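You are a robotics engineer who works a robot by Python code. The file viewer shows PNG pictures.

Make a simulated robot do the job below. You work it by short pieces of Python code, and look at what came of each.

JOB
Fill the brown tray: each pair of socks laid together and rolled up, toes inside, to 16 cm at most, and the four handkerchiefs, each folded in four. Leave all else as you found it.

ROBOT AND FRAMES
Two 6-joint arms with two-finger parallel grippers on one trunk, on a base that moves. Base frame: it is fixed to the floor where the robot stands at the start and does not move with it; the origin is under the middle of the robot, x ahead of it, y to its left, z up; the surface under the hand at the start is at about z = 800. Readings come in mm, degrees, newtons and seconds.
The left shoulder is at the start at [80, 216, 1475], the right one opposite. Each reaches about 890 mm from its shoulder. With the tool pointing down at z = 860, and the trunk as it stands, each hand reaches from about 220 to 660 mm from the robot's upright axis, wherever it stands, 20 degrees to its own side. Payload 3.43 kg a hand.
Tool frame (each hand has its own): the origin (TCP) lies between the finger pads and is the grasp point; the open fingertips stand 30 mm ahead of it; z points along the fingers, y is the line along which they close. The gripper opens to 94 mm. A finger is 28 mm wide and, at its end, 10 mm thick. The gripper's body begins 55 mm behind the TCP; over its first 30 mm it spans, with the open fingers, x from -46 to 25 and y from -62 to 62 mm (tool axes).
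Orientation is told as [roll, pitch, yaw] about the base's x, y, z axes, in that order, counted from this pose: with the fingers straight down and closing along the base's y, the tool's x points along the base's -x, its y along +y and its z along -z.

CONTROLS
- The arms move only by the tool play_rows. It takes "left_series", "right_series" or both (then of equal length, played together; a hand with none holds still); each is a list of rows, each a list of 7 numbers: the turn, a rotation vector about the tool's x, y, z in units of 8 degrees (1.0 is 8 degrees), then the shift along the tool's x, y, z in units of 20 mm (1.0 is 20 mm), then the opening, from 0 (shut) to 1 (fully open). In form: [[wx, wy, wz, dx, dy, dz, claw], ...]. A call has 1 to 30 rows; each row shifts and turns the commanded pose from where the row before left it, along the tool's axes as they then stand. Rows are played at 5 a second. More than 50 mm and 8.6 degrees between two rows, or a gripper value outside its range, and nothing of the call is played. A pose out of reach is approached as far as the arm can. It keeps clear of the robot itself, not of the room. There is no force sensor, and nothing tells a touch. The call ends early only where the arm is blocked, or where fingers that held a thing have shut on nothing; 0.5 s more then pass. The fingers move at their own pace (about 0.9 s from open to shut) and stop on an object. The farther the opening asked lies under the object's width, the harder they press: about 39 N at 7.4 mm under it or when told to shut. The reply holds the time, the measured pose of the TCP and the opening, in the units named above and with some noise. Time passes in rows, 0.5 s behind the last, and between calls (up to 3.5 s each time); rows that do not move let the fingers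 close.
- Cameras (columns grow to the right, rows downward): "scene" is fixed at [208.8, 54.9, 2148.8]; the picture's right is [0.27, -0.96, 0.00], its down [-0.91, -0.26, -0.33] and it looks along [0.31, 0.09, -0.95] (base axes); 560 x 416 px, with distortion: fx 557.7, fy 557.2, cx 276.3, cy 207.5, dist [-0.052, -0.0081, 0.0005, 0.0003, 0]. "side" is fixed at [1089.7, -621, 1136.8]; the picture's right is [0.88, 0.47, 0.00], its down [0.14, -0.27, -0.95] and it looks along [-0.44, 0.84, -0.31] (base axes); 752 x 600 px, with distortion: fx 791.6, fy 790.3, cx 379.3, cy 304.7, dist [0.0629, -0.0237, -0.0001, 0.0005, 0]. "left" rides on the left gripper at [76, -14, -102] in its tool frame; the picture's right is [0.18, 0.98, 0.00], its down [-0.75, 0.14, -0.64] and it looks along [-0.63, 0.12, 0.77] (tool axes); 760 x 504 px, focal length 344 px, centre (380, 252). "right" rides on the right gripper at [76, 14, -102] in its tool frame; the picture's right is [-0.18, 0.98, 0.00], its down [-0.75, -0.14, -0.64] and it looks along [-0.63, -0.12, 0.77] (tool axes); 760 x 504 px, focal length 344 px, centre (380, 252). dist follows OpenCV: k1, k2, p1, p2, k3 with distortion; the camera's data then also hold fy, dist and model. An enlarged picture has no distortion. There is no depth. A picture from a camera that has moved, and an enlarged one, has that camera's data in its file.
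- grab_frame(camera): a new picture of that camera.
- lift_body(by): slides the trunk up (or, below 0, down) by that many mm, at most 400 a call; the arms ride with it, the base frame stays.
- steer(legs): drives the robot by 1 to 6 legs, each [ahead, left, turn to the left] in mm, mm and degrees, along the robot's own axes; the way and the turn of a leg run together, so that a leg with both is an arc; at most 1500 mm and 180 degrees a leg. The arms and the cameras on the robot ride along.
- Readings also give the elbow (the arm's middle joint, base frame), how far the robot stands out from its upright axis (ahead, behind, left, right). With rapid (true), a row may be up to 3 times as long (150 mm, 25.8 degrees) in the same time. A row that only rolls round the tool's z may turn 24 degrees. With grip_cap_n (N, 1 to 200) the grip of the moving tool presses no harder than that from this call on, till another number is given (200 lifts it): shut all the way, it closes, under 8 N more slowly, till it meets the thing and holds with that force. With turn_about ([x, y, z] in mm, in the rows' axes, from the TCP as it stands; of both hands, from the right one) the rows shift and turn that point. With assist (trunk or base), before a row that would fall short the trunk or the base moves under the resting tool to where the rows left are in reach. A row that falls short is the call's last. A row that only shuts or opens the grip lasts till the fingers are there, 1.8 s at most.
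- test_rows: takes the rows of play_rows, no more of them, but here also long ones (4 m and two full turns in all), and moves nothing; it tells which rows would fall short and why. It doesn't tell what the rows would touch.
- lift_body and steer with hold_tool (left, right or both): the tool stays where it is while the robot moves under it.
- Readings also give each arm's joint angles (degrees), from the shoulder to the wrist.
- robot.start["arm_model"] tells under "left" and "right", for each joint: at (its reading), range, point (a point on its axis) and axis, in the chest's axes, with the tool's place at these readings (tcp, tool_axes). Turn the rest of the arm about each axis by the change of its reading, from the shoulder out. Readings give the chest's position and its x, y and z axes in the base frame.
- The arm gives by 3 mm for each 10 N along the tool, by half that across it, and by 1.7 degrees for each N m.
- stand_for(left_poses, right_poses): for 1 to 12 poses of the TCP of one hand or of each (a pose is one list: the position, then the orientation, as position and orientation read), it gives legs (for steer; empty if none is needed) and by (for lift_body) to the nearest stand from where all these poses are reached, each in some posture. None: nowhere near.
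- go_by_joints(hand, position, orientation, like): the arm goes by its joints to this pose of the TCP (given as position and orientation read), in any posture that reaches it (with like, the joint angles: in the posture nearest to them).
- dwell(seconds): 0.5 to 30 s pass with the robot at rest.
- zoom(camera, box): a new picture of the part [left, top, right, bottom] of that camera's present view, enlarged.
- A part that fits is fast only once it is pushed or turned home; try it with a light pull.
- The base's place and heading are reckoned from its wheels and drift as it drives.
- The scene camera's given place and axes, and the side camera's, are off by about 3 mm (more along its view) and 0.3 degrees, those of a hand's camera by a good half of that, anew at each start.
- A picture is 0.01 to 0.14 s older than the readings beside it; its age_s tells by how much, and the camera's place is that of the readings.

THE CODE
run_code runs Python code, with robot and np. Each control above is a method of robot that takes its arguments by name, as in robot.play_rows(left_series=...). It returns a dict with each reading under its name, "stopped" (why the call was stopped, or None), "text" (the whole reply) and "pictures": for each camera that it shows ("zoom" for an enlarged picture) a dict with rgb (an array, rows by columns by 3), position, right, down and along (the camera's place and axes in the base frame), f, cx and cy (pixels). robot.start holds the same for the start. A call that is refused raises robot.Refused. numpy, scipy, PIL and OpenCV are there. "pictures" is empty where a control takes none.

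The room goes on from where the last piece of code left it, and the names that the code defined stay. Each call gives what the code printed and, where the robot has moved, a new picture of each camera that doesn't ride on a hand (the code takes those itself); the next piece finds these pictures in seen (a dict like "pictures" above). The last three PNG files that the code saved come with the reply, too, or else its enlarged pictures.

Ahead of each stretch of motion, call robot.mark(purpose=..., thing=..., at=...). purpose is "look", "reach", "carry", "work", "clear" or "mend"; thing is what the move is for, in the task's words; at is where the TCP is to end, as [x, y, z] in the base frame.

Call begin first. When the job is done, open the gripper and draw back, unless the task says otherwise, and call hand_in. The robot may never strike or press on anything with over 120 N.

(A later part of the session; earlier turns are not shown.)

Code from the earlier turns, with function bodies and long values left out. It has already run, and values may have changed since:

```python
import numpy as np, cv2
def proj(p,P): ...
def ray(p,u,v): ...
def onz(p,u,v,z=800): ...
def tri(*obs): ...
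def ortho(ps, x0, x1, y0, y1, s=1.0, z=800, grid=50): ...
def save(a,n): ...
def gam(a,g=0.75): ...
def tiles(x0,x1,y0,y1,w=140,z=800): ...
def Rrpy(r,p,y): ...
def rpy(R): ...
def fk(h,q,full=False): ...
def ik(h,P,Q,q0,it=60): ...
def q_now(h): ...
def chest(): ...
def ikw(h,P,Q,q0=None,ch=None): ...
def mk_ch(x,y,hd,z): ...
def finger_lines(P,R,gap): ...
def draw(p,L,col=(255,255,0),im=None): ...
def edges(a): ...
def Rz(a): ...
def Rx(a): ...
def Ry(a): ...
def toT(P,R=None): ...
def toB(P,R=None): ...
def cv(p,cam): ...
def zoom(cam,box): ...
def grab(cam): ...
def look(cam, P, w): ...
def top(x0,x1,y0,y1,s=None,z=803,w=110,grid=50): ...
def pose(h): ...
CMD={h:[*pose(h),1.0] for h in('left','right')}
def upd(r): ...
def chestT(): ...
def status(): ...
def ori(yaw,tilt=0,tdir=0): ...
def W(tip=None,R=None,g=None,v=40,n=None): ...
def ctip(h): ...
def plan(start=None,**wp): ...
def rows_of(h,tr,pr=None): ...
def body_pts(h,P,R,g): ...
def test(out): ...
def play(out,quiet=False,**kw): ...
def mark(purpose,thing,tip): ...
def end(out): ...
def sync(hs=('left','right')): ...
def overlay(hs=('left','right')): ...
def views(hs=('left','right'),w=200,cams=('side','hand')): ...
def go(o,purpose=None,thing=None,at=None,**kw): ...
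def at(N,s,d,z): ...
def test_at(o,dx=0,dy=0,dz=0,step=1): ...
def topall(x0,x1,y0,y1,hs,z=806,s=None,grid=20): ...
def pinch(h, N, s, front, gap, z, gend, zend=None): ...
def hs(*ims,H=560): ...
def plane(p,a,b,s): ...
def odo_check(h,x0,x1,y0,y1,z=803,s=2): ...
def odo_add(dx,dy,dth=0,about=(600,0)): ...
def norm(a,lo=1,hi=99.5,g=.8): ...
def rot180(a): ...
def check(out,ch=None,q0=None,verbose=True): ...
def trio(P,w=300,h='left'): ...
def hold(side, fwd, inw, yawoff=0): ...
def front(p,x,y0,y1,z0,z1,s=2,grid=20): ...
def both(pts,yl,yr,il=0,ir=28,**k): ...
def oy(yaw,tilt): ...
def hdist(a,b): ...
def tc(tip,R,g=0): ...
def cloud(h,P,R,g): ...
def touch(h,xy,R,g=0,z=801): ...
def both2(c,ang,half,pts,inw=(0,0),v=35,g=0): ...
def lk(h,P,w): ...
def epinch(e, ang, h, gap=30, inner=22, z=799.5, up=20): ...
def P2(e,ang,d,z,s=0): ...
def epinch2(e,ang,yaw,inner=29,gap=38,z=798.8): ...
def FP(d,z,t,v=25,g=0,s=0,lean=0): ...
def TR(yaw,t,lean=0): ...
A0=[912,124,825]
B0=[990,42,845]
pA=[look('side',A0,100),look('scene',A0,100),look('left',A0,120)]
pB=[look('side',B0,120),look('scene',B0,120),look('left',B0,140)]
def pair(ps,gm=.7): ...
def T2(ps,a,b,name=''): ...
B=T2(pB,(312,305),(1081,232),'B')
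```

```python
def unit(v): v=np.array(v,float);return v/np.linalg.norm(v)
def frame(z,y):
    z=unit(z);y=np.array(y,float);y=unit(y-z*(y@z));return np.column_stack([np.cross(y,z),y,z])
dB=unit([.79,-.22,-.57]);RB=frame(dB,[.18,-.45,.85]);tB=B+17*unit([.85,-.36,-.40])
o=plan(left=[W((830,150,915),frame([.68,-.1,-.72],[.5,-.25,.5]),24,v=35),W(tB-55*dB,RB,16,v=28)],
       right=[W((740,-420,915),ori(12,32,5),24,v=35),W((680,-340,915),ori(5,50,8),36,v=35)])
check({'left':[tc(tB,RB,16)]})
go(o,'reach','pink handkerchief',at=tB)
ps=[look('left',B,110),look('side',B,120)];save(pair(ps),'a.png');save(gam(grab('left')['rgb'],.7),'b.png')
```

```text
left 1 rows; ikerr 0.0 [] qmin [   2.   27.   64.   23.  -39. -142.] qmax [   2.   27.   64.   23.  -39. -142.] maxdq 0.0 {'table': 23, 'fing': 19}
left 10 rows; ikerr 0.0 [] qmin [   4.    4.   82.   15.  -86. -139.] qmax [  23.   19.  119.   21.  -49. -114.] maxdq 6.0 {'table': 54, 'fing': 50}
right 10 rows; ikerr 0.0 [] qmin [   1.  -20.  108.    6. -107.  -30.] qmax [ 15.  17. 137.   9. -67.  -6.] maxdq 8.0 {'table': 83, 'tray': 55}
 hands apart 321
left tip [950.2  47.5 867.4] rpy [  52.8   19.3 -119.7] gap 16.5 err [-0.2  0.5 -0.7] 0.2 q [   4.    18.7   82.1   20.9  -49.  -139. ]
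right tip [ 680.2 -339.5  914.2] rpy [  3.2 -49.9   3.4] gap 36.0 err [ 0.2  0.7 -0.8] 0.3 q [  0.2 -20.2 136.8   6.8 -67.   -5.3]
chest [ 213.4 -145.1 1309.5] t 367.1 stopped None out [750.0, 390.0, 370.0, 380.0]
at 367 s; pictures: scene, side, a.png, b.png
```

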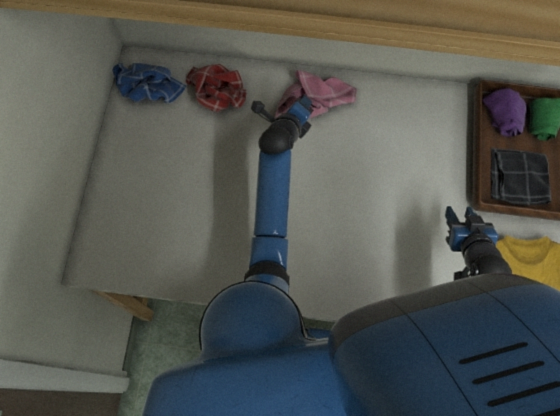

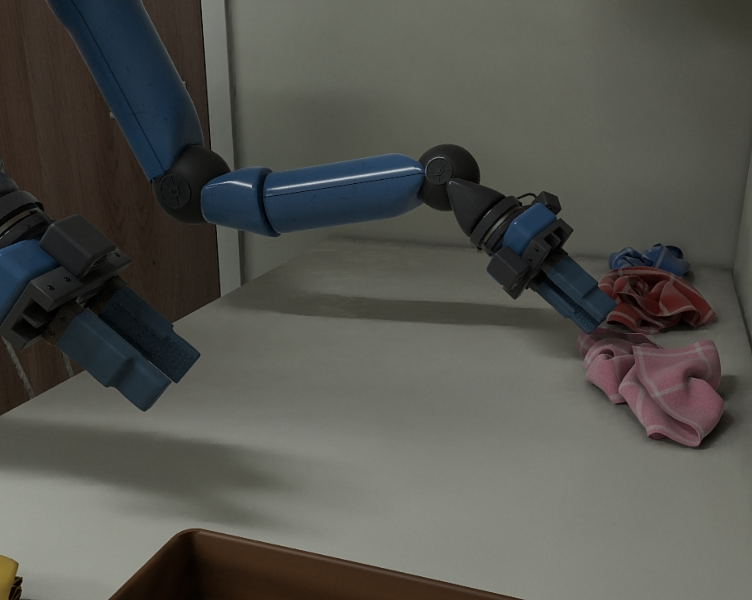

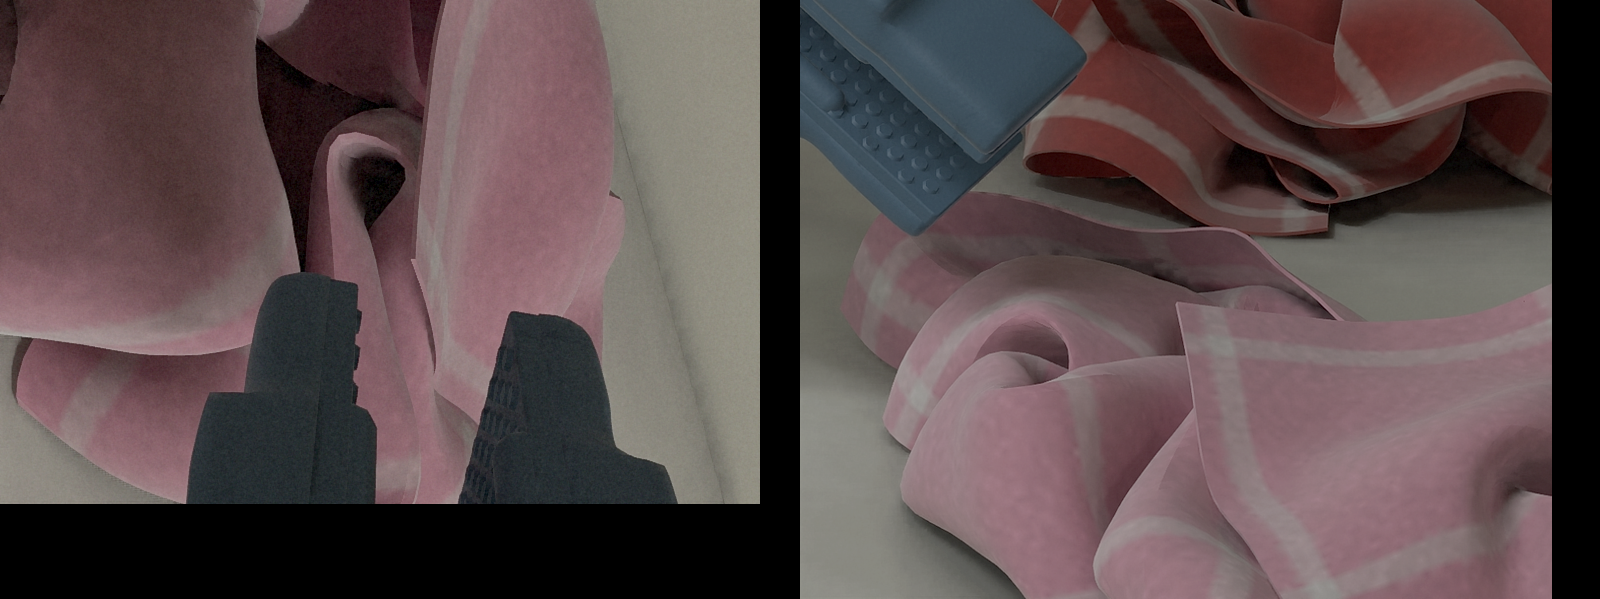

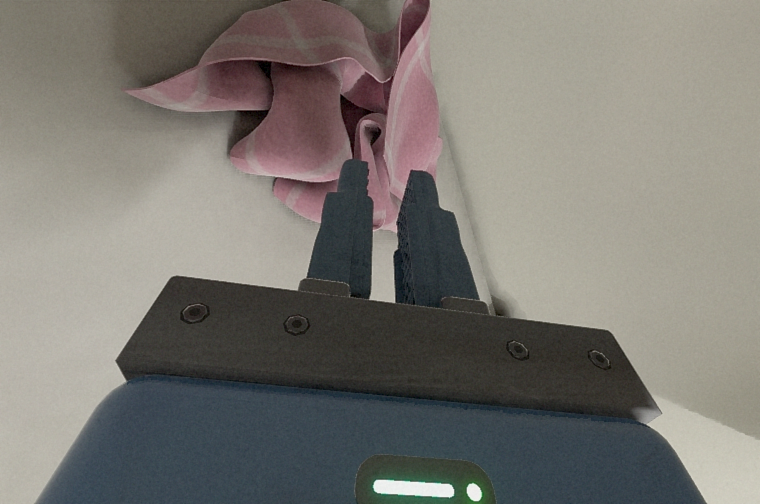

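```python
B2,r=tri((ps[0],412,260),(ps[1],377,303),(pB[1],281,232));print(B2,r)
print('edge kink',tri((ps[0],435,392),(ps[1],415,497)))
print('tube end',tri((ps[0],345,135),(pB[1],252,222)))
def draw_fingers(p,tip,R,g,im=None,col=(0,255,0)):
    im=gam(p['rgb'],.7).copy() if im is None else im
    for s in (-1,1):
        y=s*g/2;q=np.array([[-14,y,-20],[-14,y,0],[14,y,0],[14,y,-20]])@R.T+tip
        uv,_=proj(p,q);cv2.polylines(im,[uv.round().astype(np.int32)],False,col if s>0 else (255,255,0),1,cv2.LINE_AA)
    return im
tB=B2+17*unit([.85,-.36,-.40]);print(tB, RB.T@(B2-tB))
save(np.hstack([draw_fingers(p,tB,RB,14)[:504] for p in ps]),'a.png')
```

```text
[979.62  39.86 845.54] [np.float64(2.206243026568486), np.float64(1.6724245690619242), np.float64(1.4238264033892183)]
edge kink (array([989.58,  -3.7 , 827.03]), [np.float64(1.2462825451667559), np.float64(1.2462825451667245)])
tube end (array([987.  ,  55.13, 838.67]), [np.float64(0.5166365960242787), np.float64(0.5166365960243975)])
[993.98  33.77 838.78] [  0.5   -3.81 -16.56]
at 367 s; pictures: a.png
```

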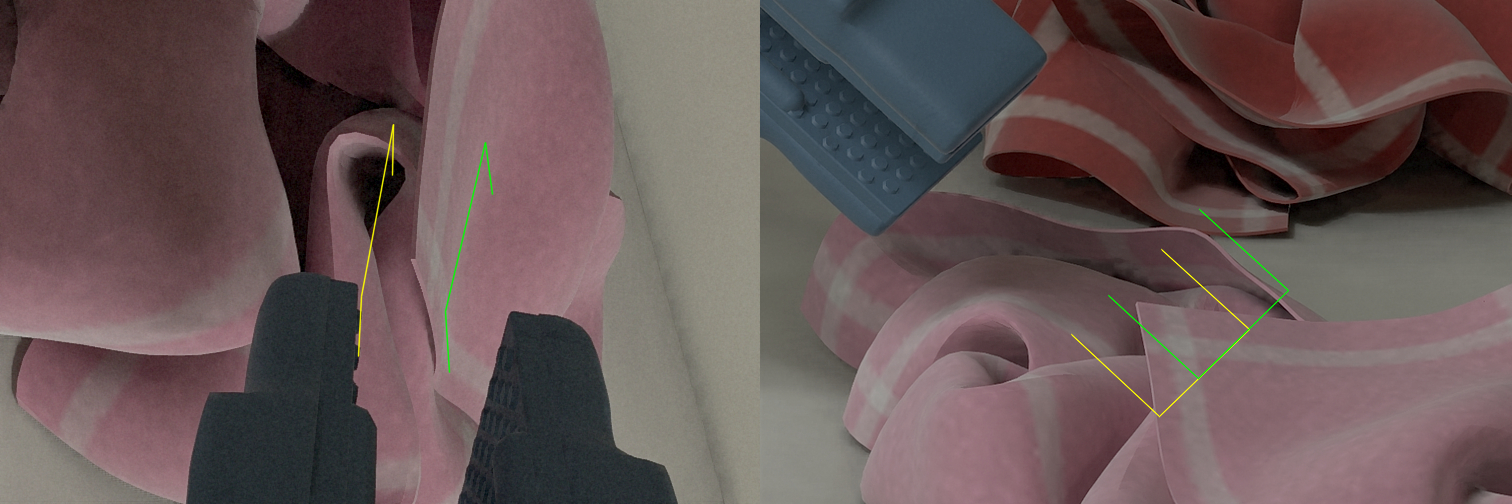

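```python
yB=RB[:,1];t1=tB-17*dB-0.5*yB;t2=tB+1*dB+3.5*yB
o=plan(left=[W(t1,RB,14,v=20),W(t2,RB,14,v=9),W(t2+2*yB,RB,0,n=2),W(None,None,0,n=1),W(t2+[-22,0,42],RB,0,v=18)])
go(o,'reach','pink handkerchief',at=t2)
P=pose('left')[0]+30*dB;ps=[look('left',P,110),look('side',P,140)];save(pair(ps),'a.png')
```

```text
left 10 rows; ikerr 0.0 [] qmin [   2.   22.   65.   19.  -49. -141.] qmax [   3.   27.   79.   22.  -40. -136.] maxdq 7.0 {'table': 27, 'fing': 24, 'back': 99}
left tip [973.7  31.9 881.4] rpy [  52.8   19.1 -119.7] gap 1.7 err [-0.4  0.3 -1.5] 0.4 q [   2.    22.8   78.6   18.9  -49.  -136.4]
right tip [ 680.7 -339.5  914. ] rpy [  3.2 -49.8   3.5] gap 36.0 err [ 0.7  0.6 -1. ] 0.3 q [  0.3 -20.2 136.8   7.  -67.1  -5.4]
chest [ 214.  -144.9 1309.5] t 374.6 stopped None out [770.0, 390.0, 370.0, 380.0]
at 375 s; pictures: scene, side, a.png
```

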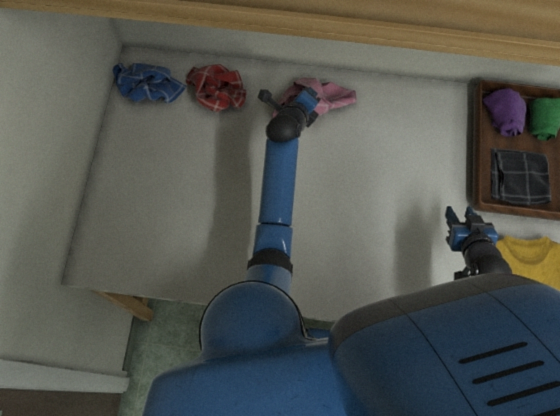

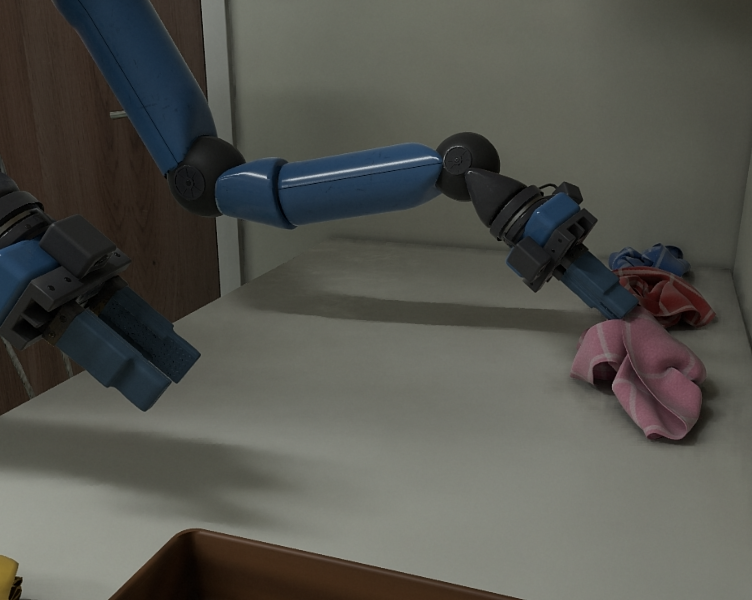

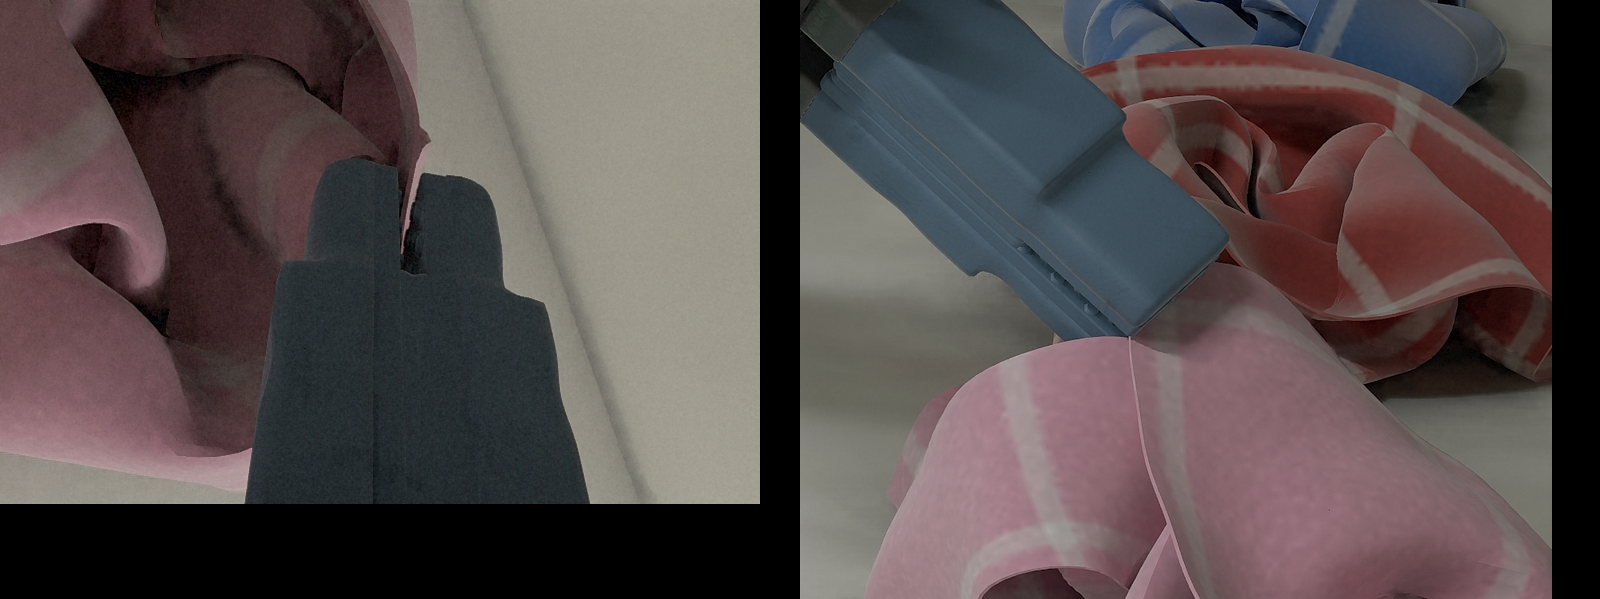

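```python
t3=t2+2*yB+[-2,0,7]
o=plan(left=[W(t3,RB,0,v=18),W(t3+2*yB,RB,15,n=2),W(None,None,15,n=1),W(t3+16*yB+1*dB,RB,15,v=8)])
go(o,'mend','pink handkerchief')
P=pose('left')[0]+30*dB;ps=[look('left',P,110),look('side',P,140)];save(pair(ps),'a.png')
```

```text
left 7 rows; ikerr 0.0 [] qmin [   1.   25.   67.   20.  -44. -140.] qmax [   2.   28.   71.   21.  -41. -138.] maxdq 4.0 {'table': 36, 'fing': 33, 'back': 93}
left tip [1002.    22.7  859.4] rpy [  52.8   19.1 -119.8] gap 14.9 err [ 0.1  0.9 -1.4] 0.4 q [   1.    27.8   66.6   20.1  -42.2 -138.3]
right tip [ 680.5 -339.7  914. ] rpy [  3.2 -49.8   3.5] gap 36.0 err [ 0.6  0.4 -1. ] 0.3 q [  0.3 -20.2 136.8   7.  -67.1  -5.4]
chest [ 213.8 -145.2 1309.5] t 376.5 stopped None out [800.0, 390.0, 370.0, 380.0]
at 377 s; pictures: scene, side, a.png
```

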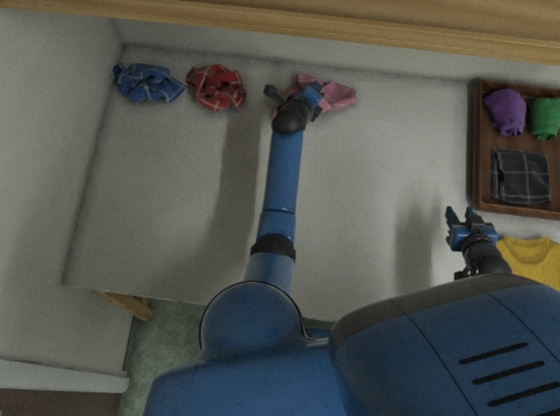

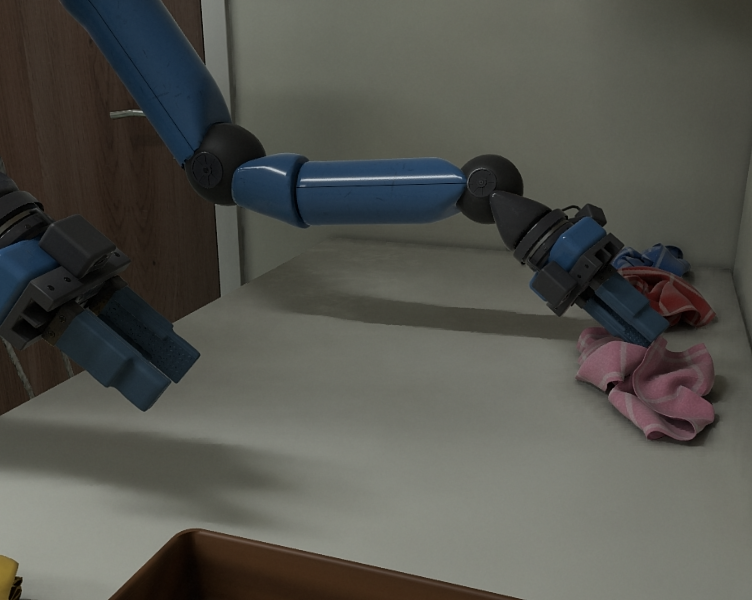

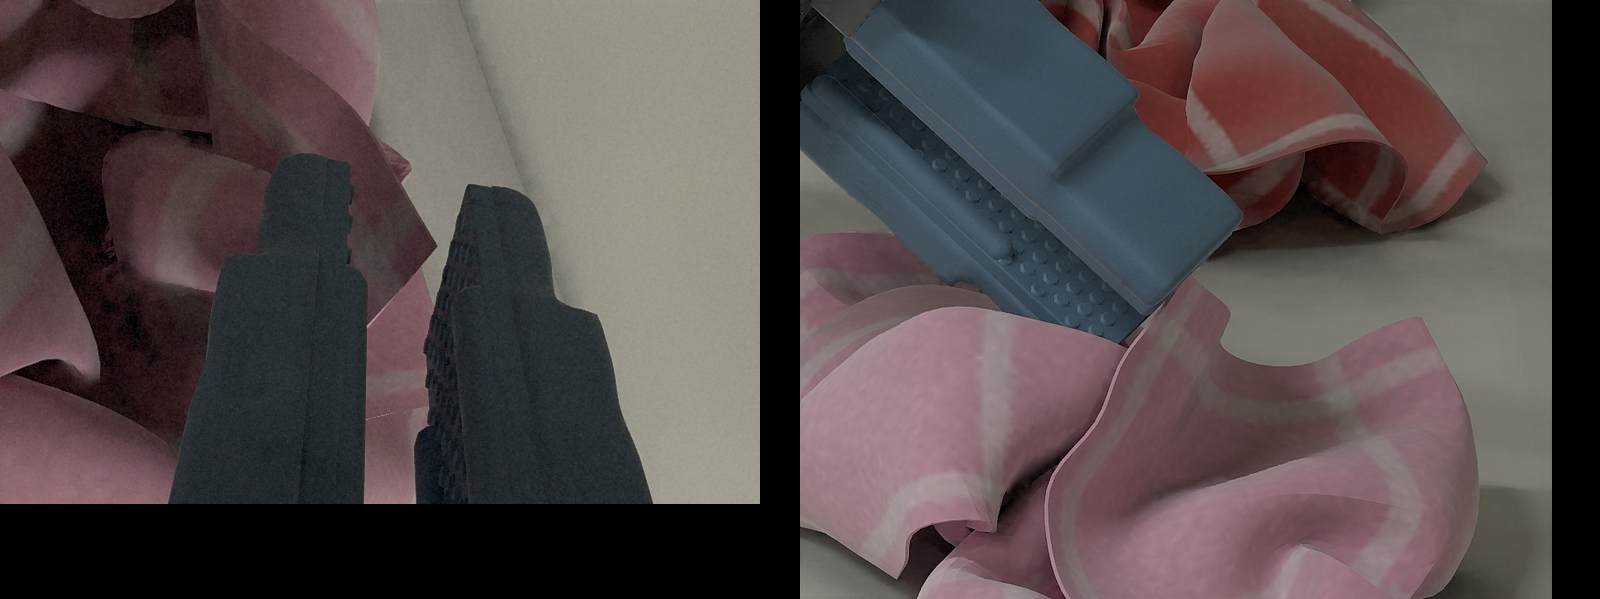

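```python
C,r=tri((ps[0],437,246),(ps[1],392,280));print('corner',C.round(1),r)
X,r=tri((ps[0],367,200),(ps[1],390,352));print('cross?',X.round(1),r)
X,r=tri((ps[0],368,328),(ps[1],345,325));print('edge?',X.round(1),r)
pc=look('scene',C,100);pw=grab('left')
for p in (ps[0],ps[1]):print(proj(p,C))
save(pair([pc,pw]),'a.png');print(proj(pc,C))
for tl in (25,30,35,40):
    print(tl);check({'left':[tc((1012,20,850),ori(-110,tl,-8))]})
```

```text
corner [1005.3   20.6  865.2] [np.float64(1.5178234730290758), np.float64(1.5178234730292264)]
cross? [1007.8   23.8  850.9] [np.float64(3.1412644229049884), np.float64(3.1412644229049054)]
edge? [996.   13.1 856.7] [np.float64(0.691026769002535), np.float64(0.6910267690027435)]
(array([428.84, 252.84]), np.float64(151.20989138278406))
(array([399.74, 276.  ]), np.float64(792.1753361174292))
(array([282.14, 210.96]), np.float64(1468.6650053191595))
25
left 1 rows; ikerr 0.0 [] qmin [  -3.   51.   38.    2.  -64. -107.] qmax [  -3.   51.   38.    2.  -64. -107.] maxdq 0.0 {'table': 97, 'fing': 44, 'back': 70}
30
left 1 rows; ikerr 0.0 [] qmin [  -3.   45.   47.    3.  -62. -107.] qmax [  -3.   45.   47.    3.  -62. -107.] maxdq 0.0 {'table': 88, 'fing': 43, 'back': 80}
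35
left 1 rows; ikerr 0.0 [] qmin [  -3.   41.   53.    3.  -59. -108.] qmax [  -3.   41.   53.    3.  -59. -108.] maxdq 0.0 {'table': 79, 'fing': 42, 'back': 84}
40
left 1 rows; ikerr 0.0 [] qmin [  -3.   37.   57.    4.  -54. -108.] qmax [  -3.   37.   57.    4.  -54. -108.] maxdq 0.0 {'table': 69, 'fing': 42, 'back': 85}
at 377 s; pictures: a.png
```

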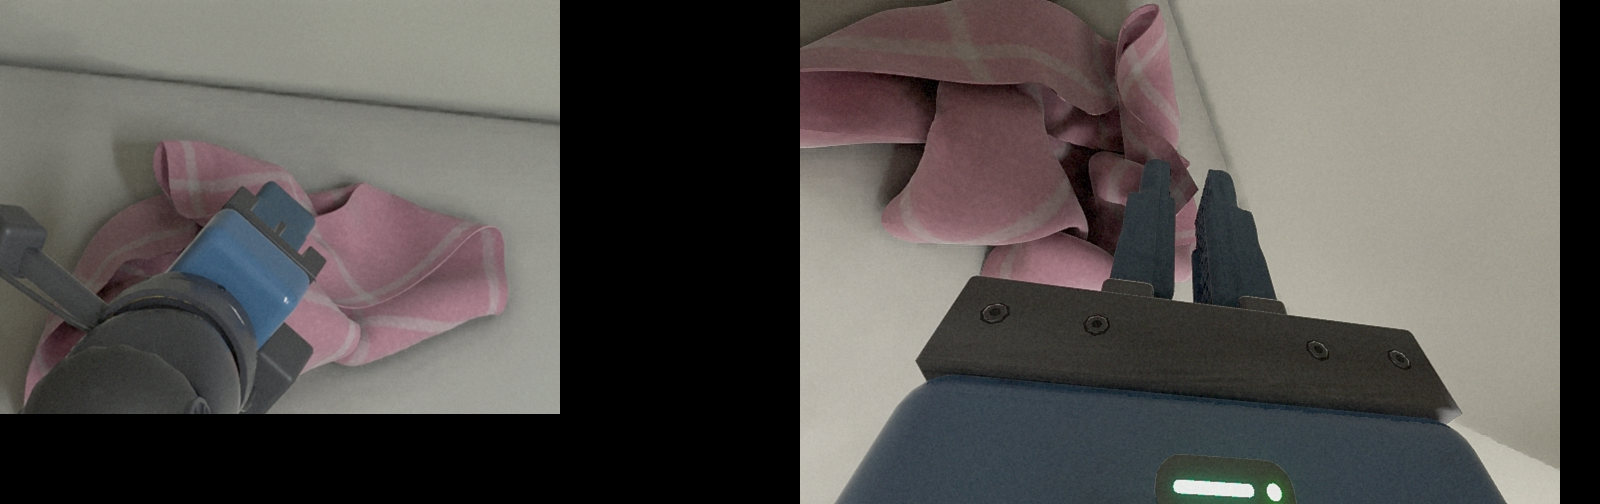

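```python
dC=unit([.5,-.05,-.866]);RC=frame(dC,[.6,-.72,.3]);tC=np.array([1007,25,851.5])
o=plan(left=[W((997,24,868),frame(dB+dC,RB[:,1]+RC[:,1]),22,v=10),W(tC-20*dC,RC,22,v=10)])
go(o,'mend','pink handkerchief',at=tC)
ps=[look('left',C,100),look('side',C,120)]
save(np.hstack([draw_fingers(p,tC,RC,22)[:504] for p in ps]),'a.png')
```

```text
left 4 rows; ikerr 0.0 [] qmin [  -3.   30.   58.    1.  -69. -135.] qmax [  -0.   41.   68.   13.  -50. -134.] maxdq 7.0 {'table': 63, 'fing': 48, 'back': 91}
left tip [995.7  26.9 867.6] rpy [  23.5   19.5 -133.3] gap 21.8 err [-1.3  1.  -1.2] 0.4 q [  -2.7   40.8   58.     1.5  -68.6 -134.5]
right tip [ 680.3 -339.5  914.2] rpy [  3.2 -49.8   3.5] gap 36.0 err [ 0.3  0.6 -0.8] 0.3 q [  0.3 -20.2 136.8   7.  -67.1  -5.4]
chest [ 213.5 -144.8 1309.5] t 377.9 stopped None out [800.0, 390.0, 370.0, 380.0]
at 378 s; pictures: scene, side, a.png
```

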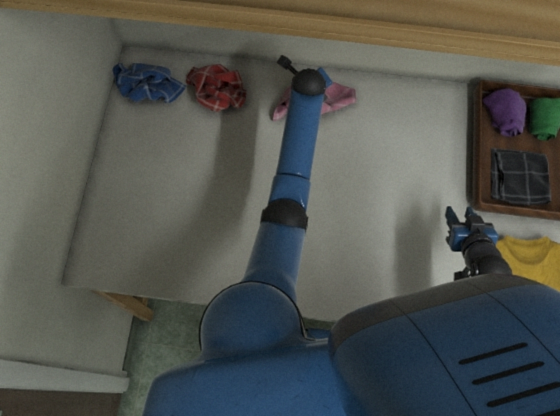

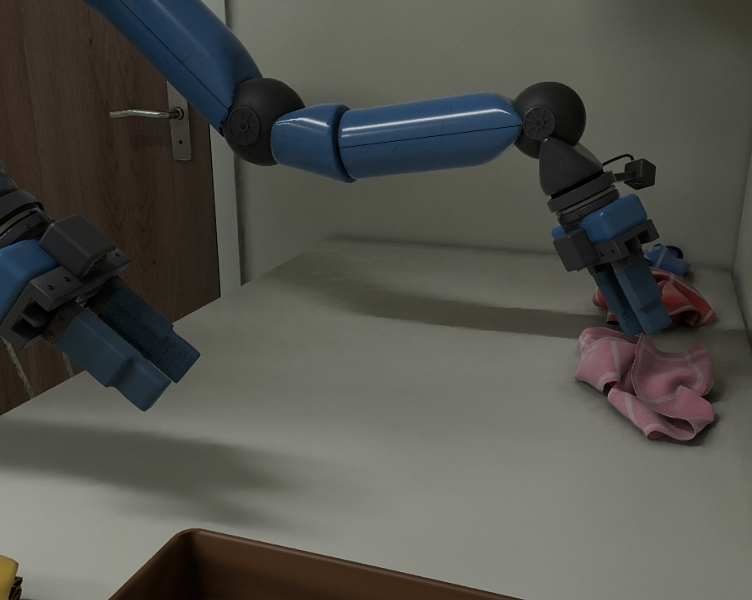

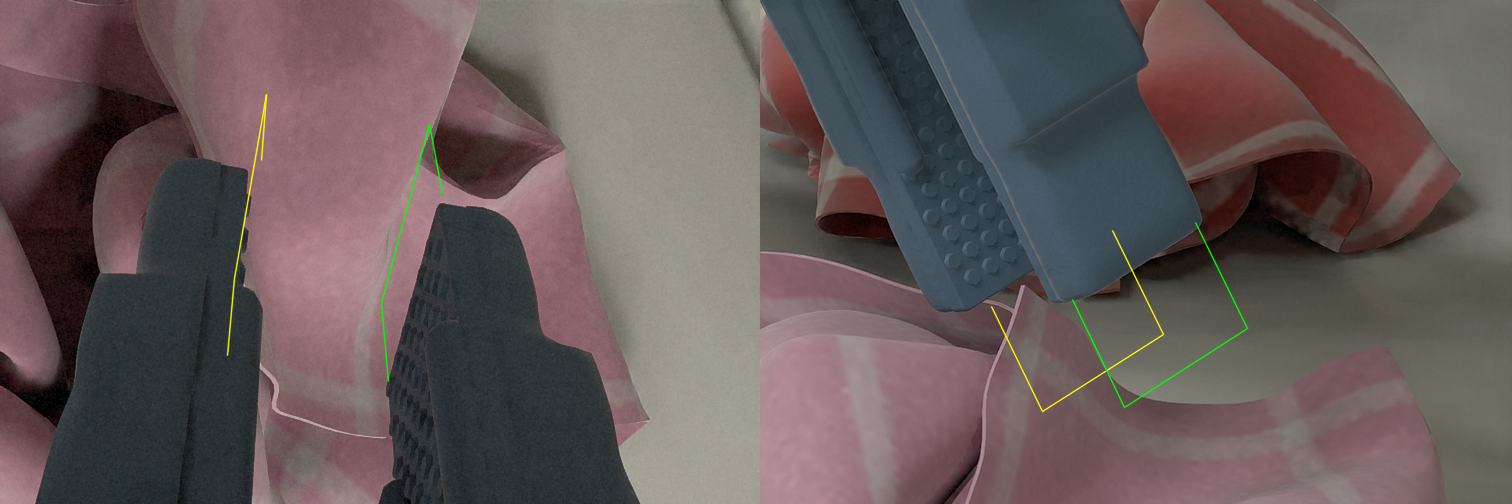

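```python
tipn=pose('left')[0]+30*pose('left')[1][:,2]
for uv in ((245,270),(235,300),(250,330),(220,320)):
    C,r=tri((ps[0],*uv),(ps[1],262,286));print(uv,C.round(1),np.round(r,1),(RC.T@(C-tipn)).round(1))
save(pair([look('left',C,60),look('side',C,70)],.6),'a.png')
```

```text
(245, 270) [988.5  31.9 861.9] [2.2 2.2] [-3.2 -9.9  1. ]
(235, 300) [986.7  30.2 862.3] [0.4 0.4] [-5.4 -9.5 -0.1]
(250, 330) [986.   26.3 863.5] [0.3 0.3] [-8.1 -6.6 -1.3]
(220, 320) [985.1  29.7 862.3] [1.2 1.2] [ -6.8 -10.1  -0.8]
at 378 s; pictures: a.png
```

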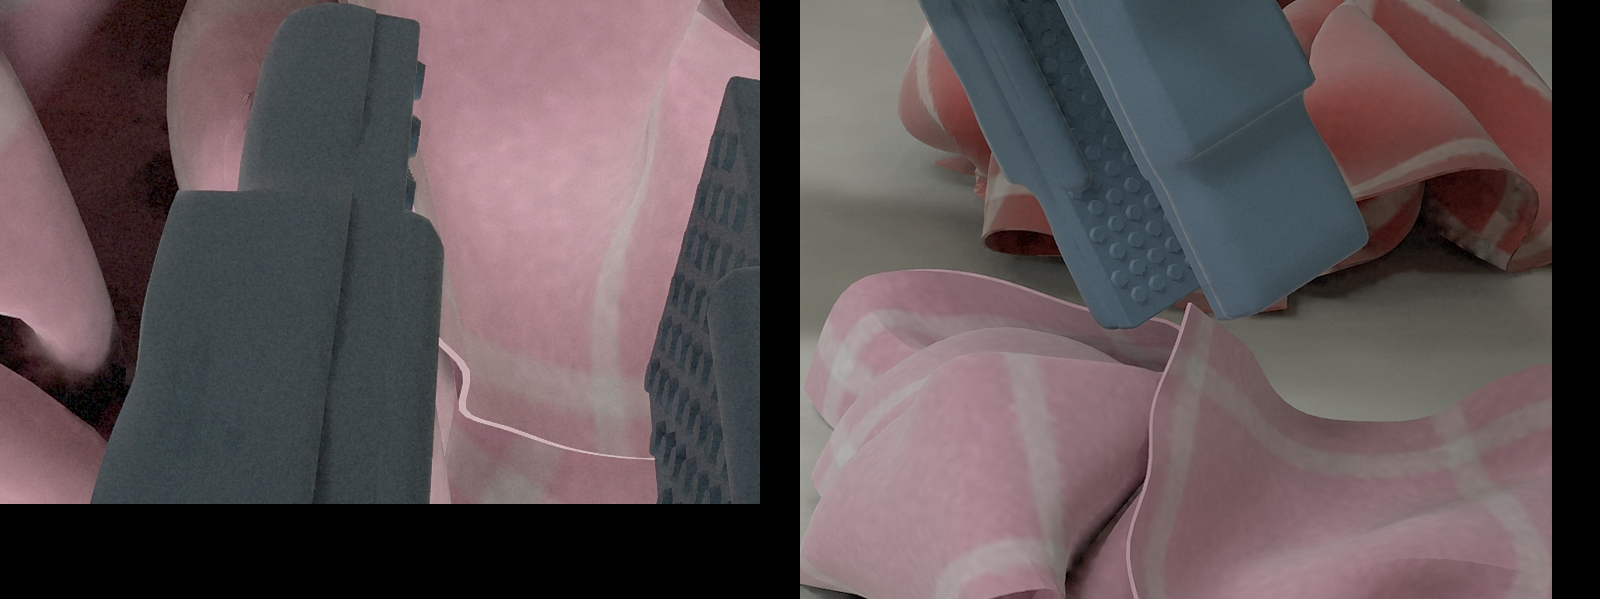

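```python
xC,yC=RC[:,0],RC[:,1];t0=CMD['left'][0]+30*dC
ta=t0-3.5*yC-1.5*xC+1*dC;tb=t0-1.5*yC-1.5*xC+14*dC;tcl=tb-8*yC
o=plan(left=[W(ta,RC,22,v=6),W(tb,RC,22,v=8),W(tcl,RC,0,n=3),W(None,None,0,n=1),W(tcl+[-18,0,45],RC,0,v=18)])
go(o,'reach','pink handkerchief',at=tcl)
P=pose('left')[0]+30*dC;ps=[look('left',P,130),look('side',P,160)];save(pair(ps),'a.png')
```

```text
left 9 rows; ikerr 0.0 [] qmin [  -3.   38.   53.    1.  -76. -135.] qmax [  -2.   42.   68.    2.  -65. -135.] maxdq 7.0 {'table': 87, 'fing': 43, 'back': 86}
left tip [979.1  31.9 897. ] rpy [  23.5   19.5 -133.4] gap 1.7 err [-0.5  0.8 -0.7] 0.3 q [  -2.2   38.    68.3    1.7  -76.1 -134.8]
right tip [ 680.2 -339.6  914.2] rpy [  3.2 -49.9   3.5] gap 36.0 err [ 0.2  0.6 -0.8] 0.3 q [  0.3 -20.2 136.8   7.  -67.1  -5.4]
chest [ 213.3 -145.  1309.5] t 380.5 stopped None out [780.0, 390.0, 370.0, 380.0]
at 381 s; pictures: scene, side, a.png
```

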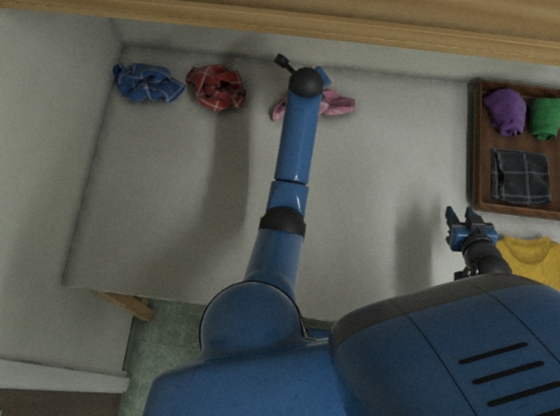

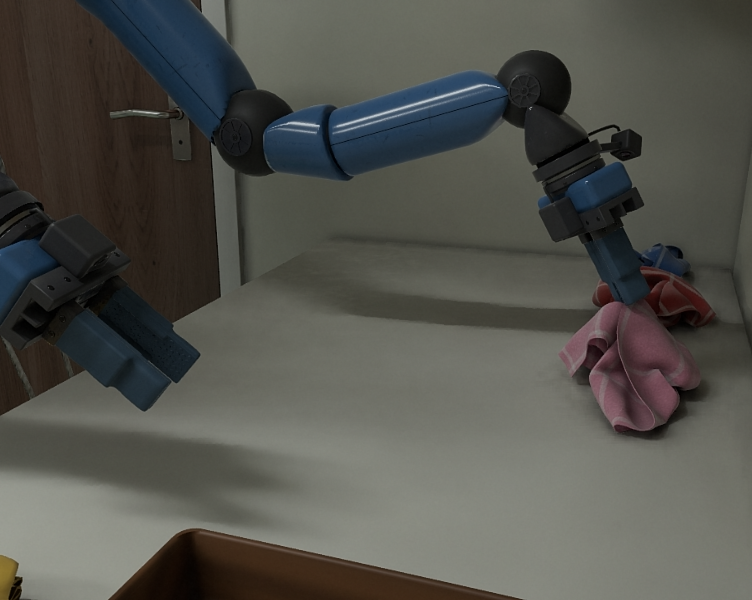

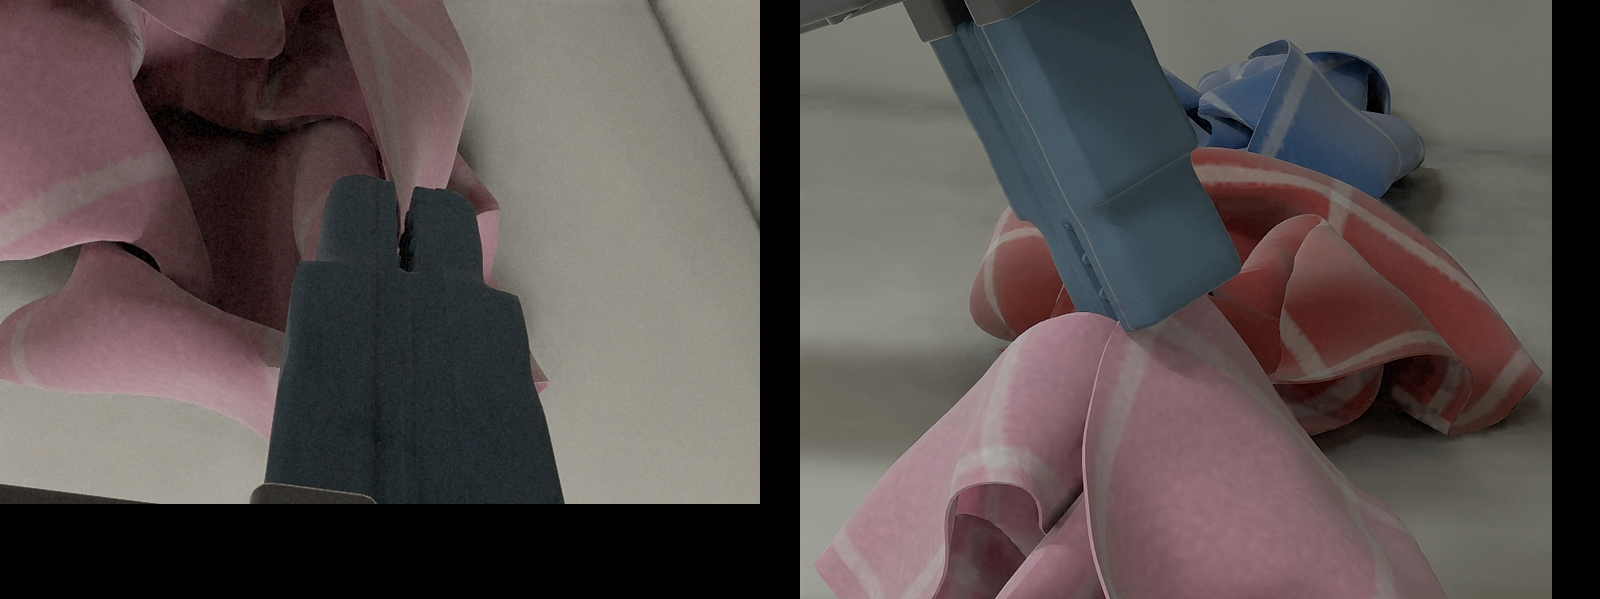

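```python
RH=hold('left',46,6,-20)
o=plan(left=[W((930,5,965),frame(dC+RH[:,2],yC+RH[:,1]),0,v=32),W((800,-130,1035),RH,0,v=40)])
go(o,'carry','pink handkerchief',at=(800,-130,1208))
r=robot.lift_body(by=175,hold_tool='right');upd(r);sync();status()
def trio2(P,hand,w=420):
    ps=[look('side',P,w*1.25),look('scene',P,w),grab(hand)];save(pair(ps[:2]),'a.png');save(gam(ps[2]['rgb'],.7),'b.png');return ps
ps=trio2([810,-135,1000],'right')
```

```text
left 8 rows; ikerr 0.0 [] qmin [ -18.   18.   77.    5.  -95. -131.] qmax [ -2.  35. 123.  12. -81. -90.] maxdq 9.0 {}
left tip [ 798.9 -129.6 1034.1] rpy [  46.2   -4.1 -114.5] gap 1.7 err [-1.1  0.4 -0.9] 0.2 q [-18.1  17.4 123.1   7.2 -94.6 -90.7]
right tip [ 679.8 -340.1  914.6] rpy [  3.2 -49.9   3.5] gap 36.0 err [-0.2  0.  -0.4] 0.3 q [  0.4 -20.2 136.8   7.  -67.1  -5.5]
chest [ 213.  -145.4 1309.5] t 383.4 stopped None out [600.0, 390.0, 370.0, 380.0]
left tip [ 799.9 -129.7 1208.8] rpy [  46.1   -4.1 -114.1] gap 1.7 err [0. 0. 0.] 0.0 q [-18.3  17.4 123.    6.8 -94.5 -90.3]
right tip [ 680.5 -339.8  913.5] rpy [  3.2 -49.9   3.5] gap 36.0 err [0. 0. 0.] 0.0 q [  0.4 -22.  106.   11.4 -34.8 -12.2]
chest [ 213.6 -145.  1484.9] t 386.8 stopped None out [600.0, 390.0, 370.0, 380.0]
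at 387 s; pictures: scene, side, a.png, b.png
```

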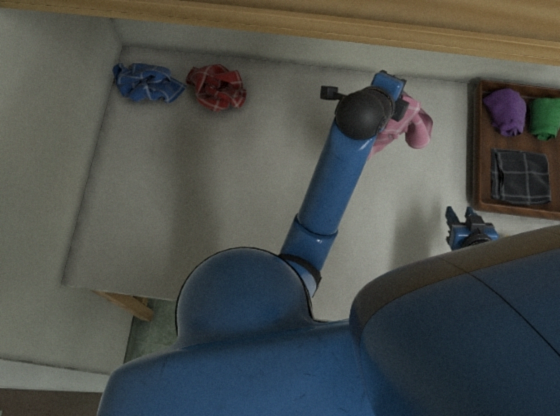

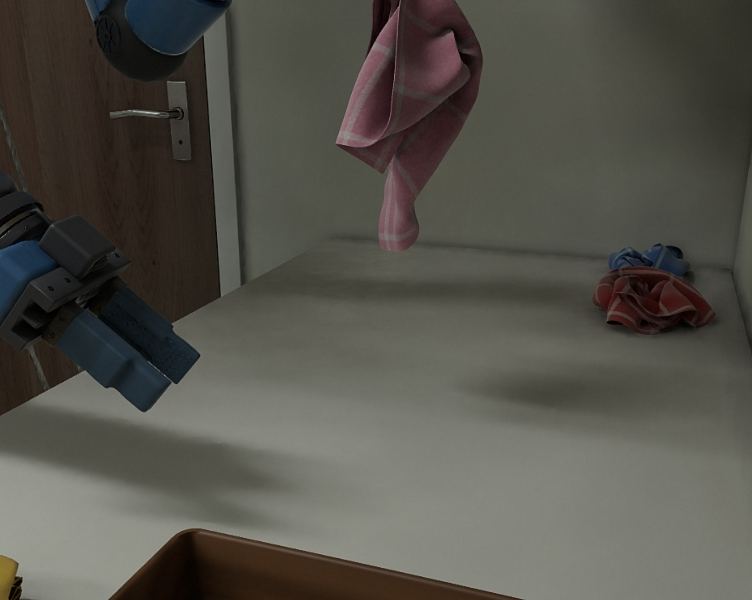

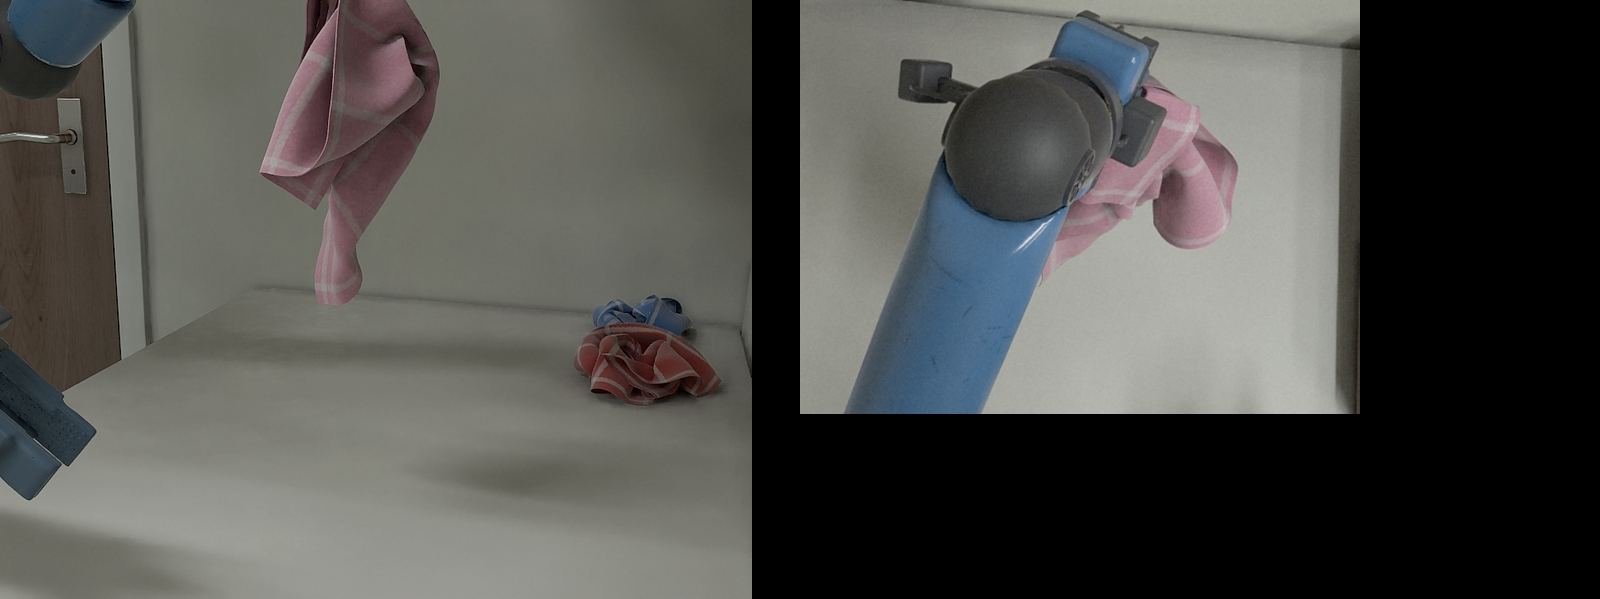

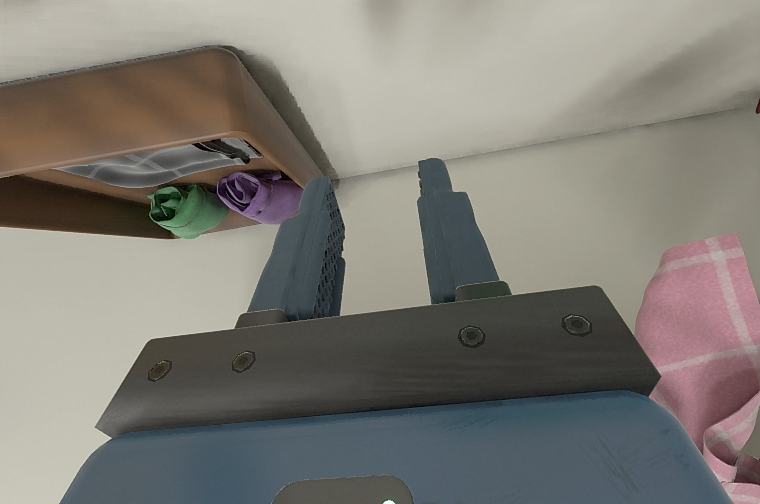

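```python
pl=grab('left');pz=zoom('left',[300,100,460,206]);save(pair([pl,pz]),'a.png')
p1=look('side',[790,-150,1050],260);p2=look('scene',[790,-170,1030],220);save(pair([p1,p2]),'b.png')
p3=zoom('right',[560,200,760,504]);save(gam(p3['rgb'],.7),'c.png')
```

```text
at 387 s; pictures: a.png, b.png, c.png
```

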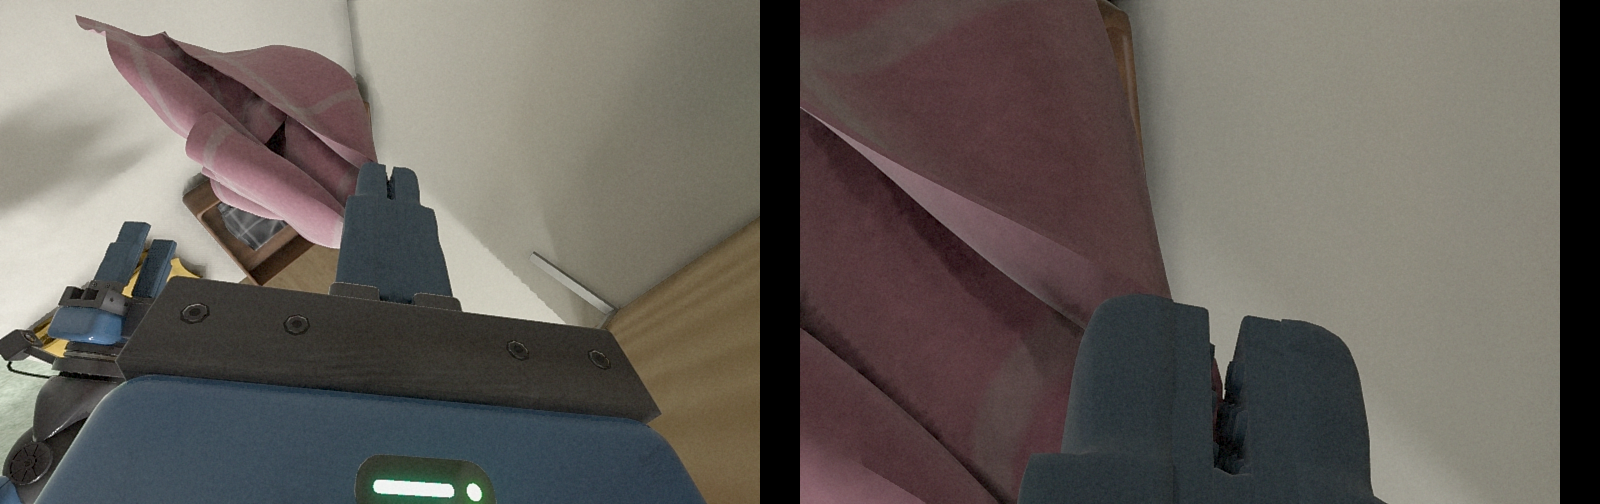

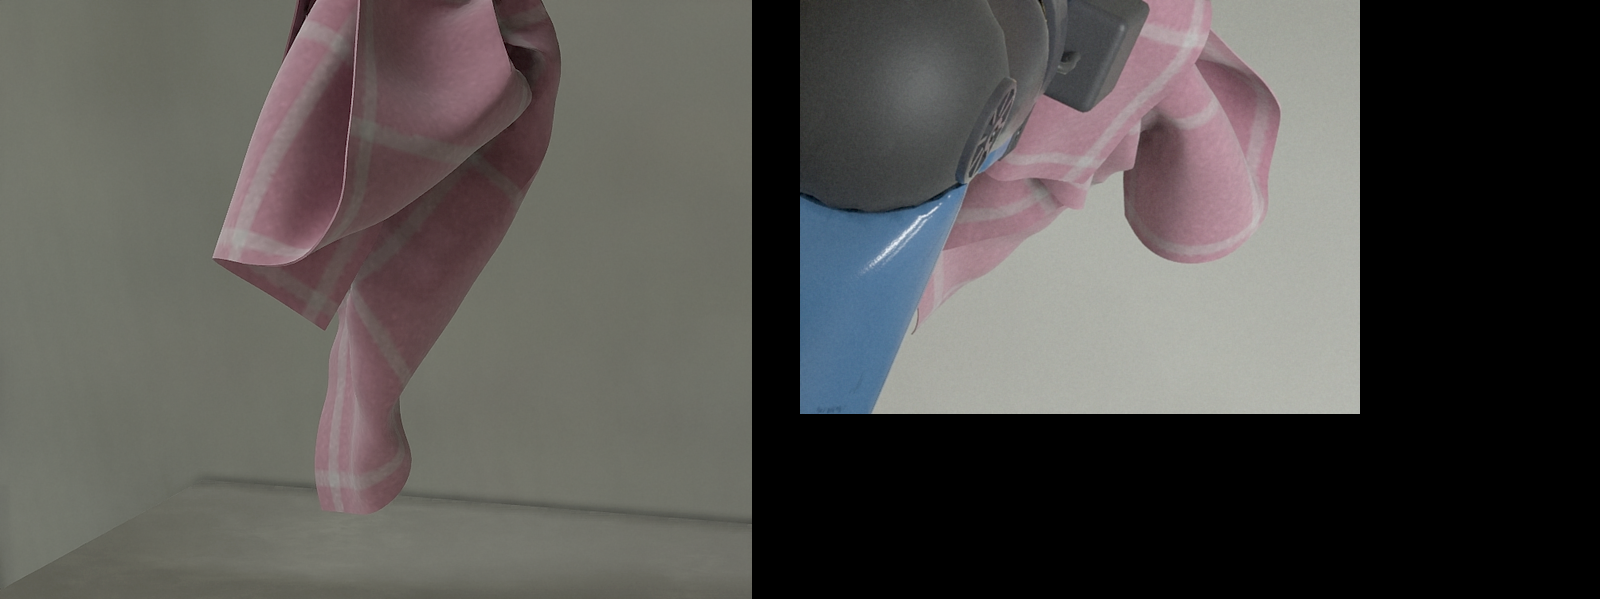

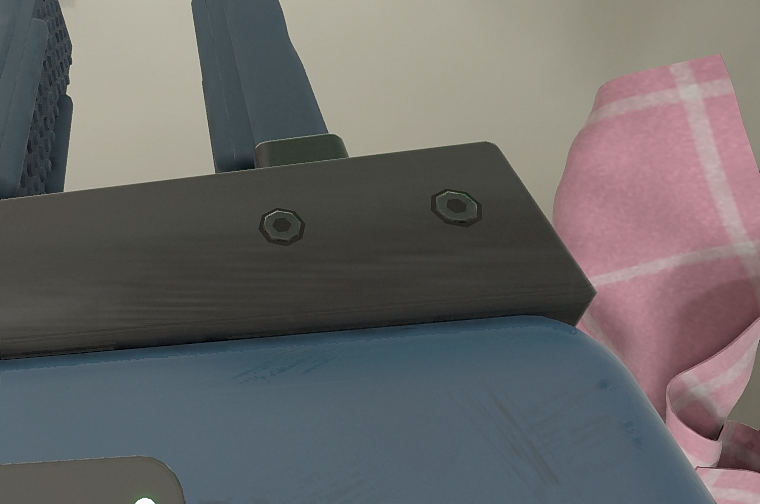

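```python
A,r=tri((p1,319,510),(p3,722,55),(p2,915-800,332),(pl,76,15));print(A.round(1),np.round(r,1))
for nm,o1,o2 in (('cross',(334,482),(692,92)),('cross2',(348,285),(738,255)),('bottom stripe end',(400,460),(590,120)),('stripe2 end',(408,380),(595,280))):
    X,r=tri((p1,*o1),(p3,*o2));print(nm,X.round(1),np.round(r,1))
for nm,uv in (('c1',(213,259)),('c2',(326,330))):
    print(nm,ray(p1,*uv))
```

```text
[ 758.2 -115.5  965.5] [1.5 1.1 0.4 1.6]
cross [ 765.1 -122.7  978.6] [1.2 1.2]
cross2 [ 767.7 -114.1 1049.2] [0.3 0.3]
bottom stripe end [ 796.5 -140.4  990.6] [1.1 1.1]
stripe2 end [ 796.3 -159.  1041.2] [19. 19.]
c1 [-0.38  0.92 -0.11]
c2 [-0.32  0.94 -0.15]
at 387 s; pictures: none, as the robot has not moved
```

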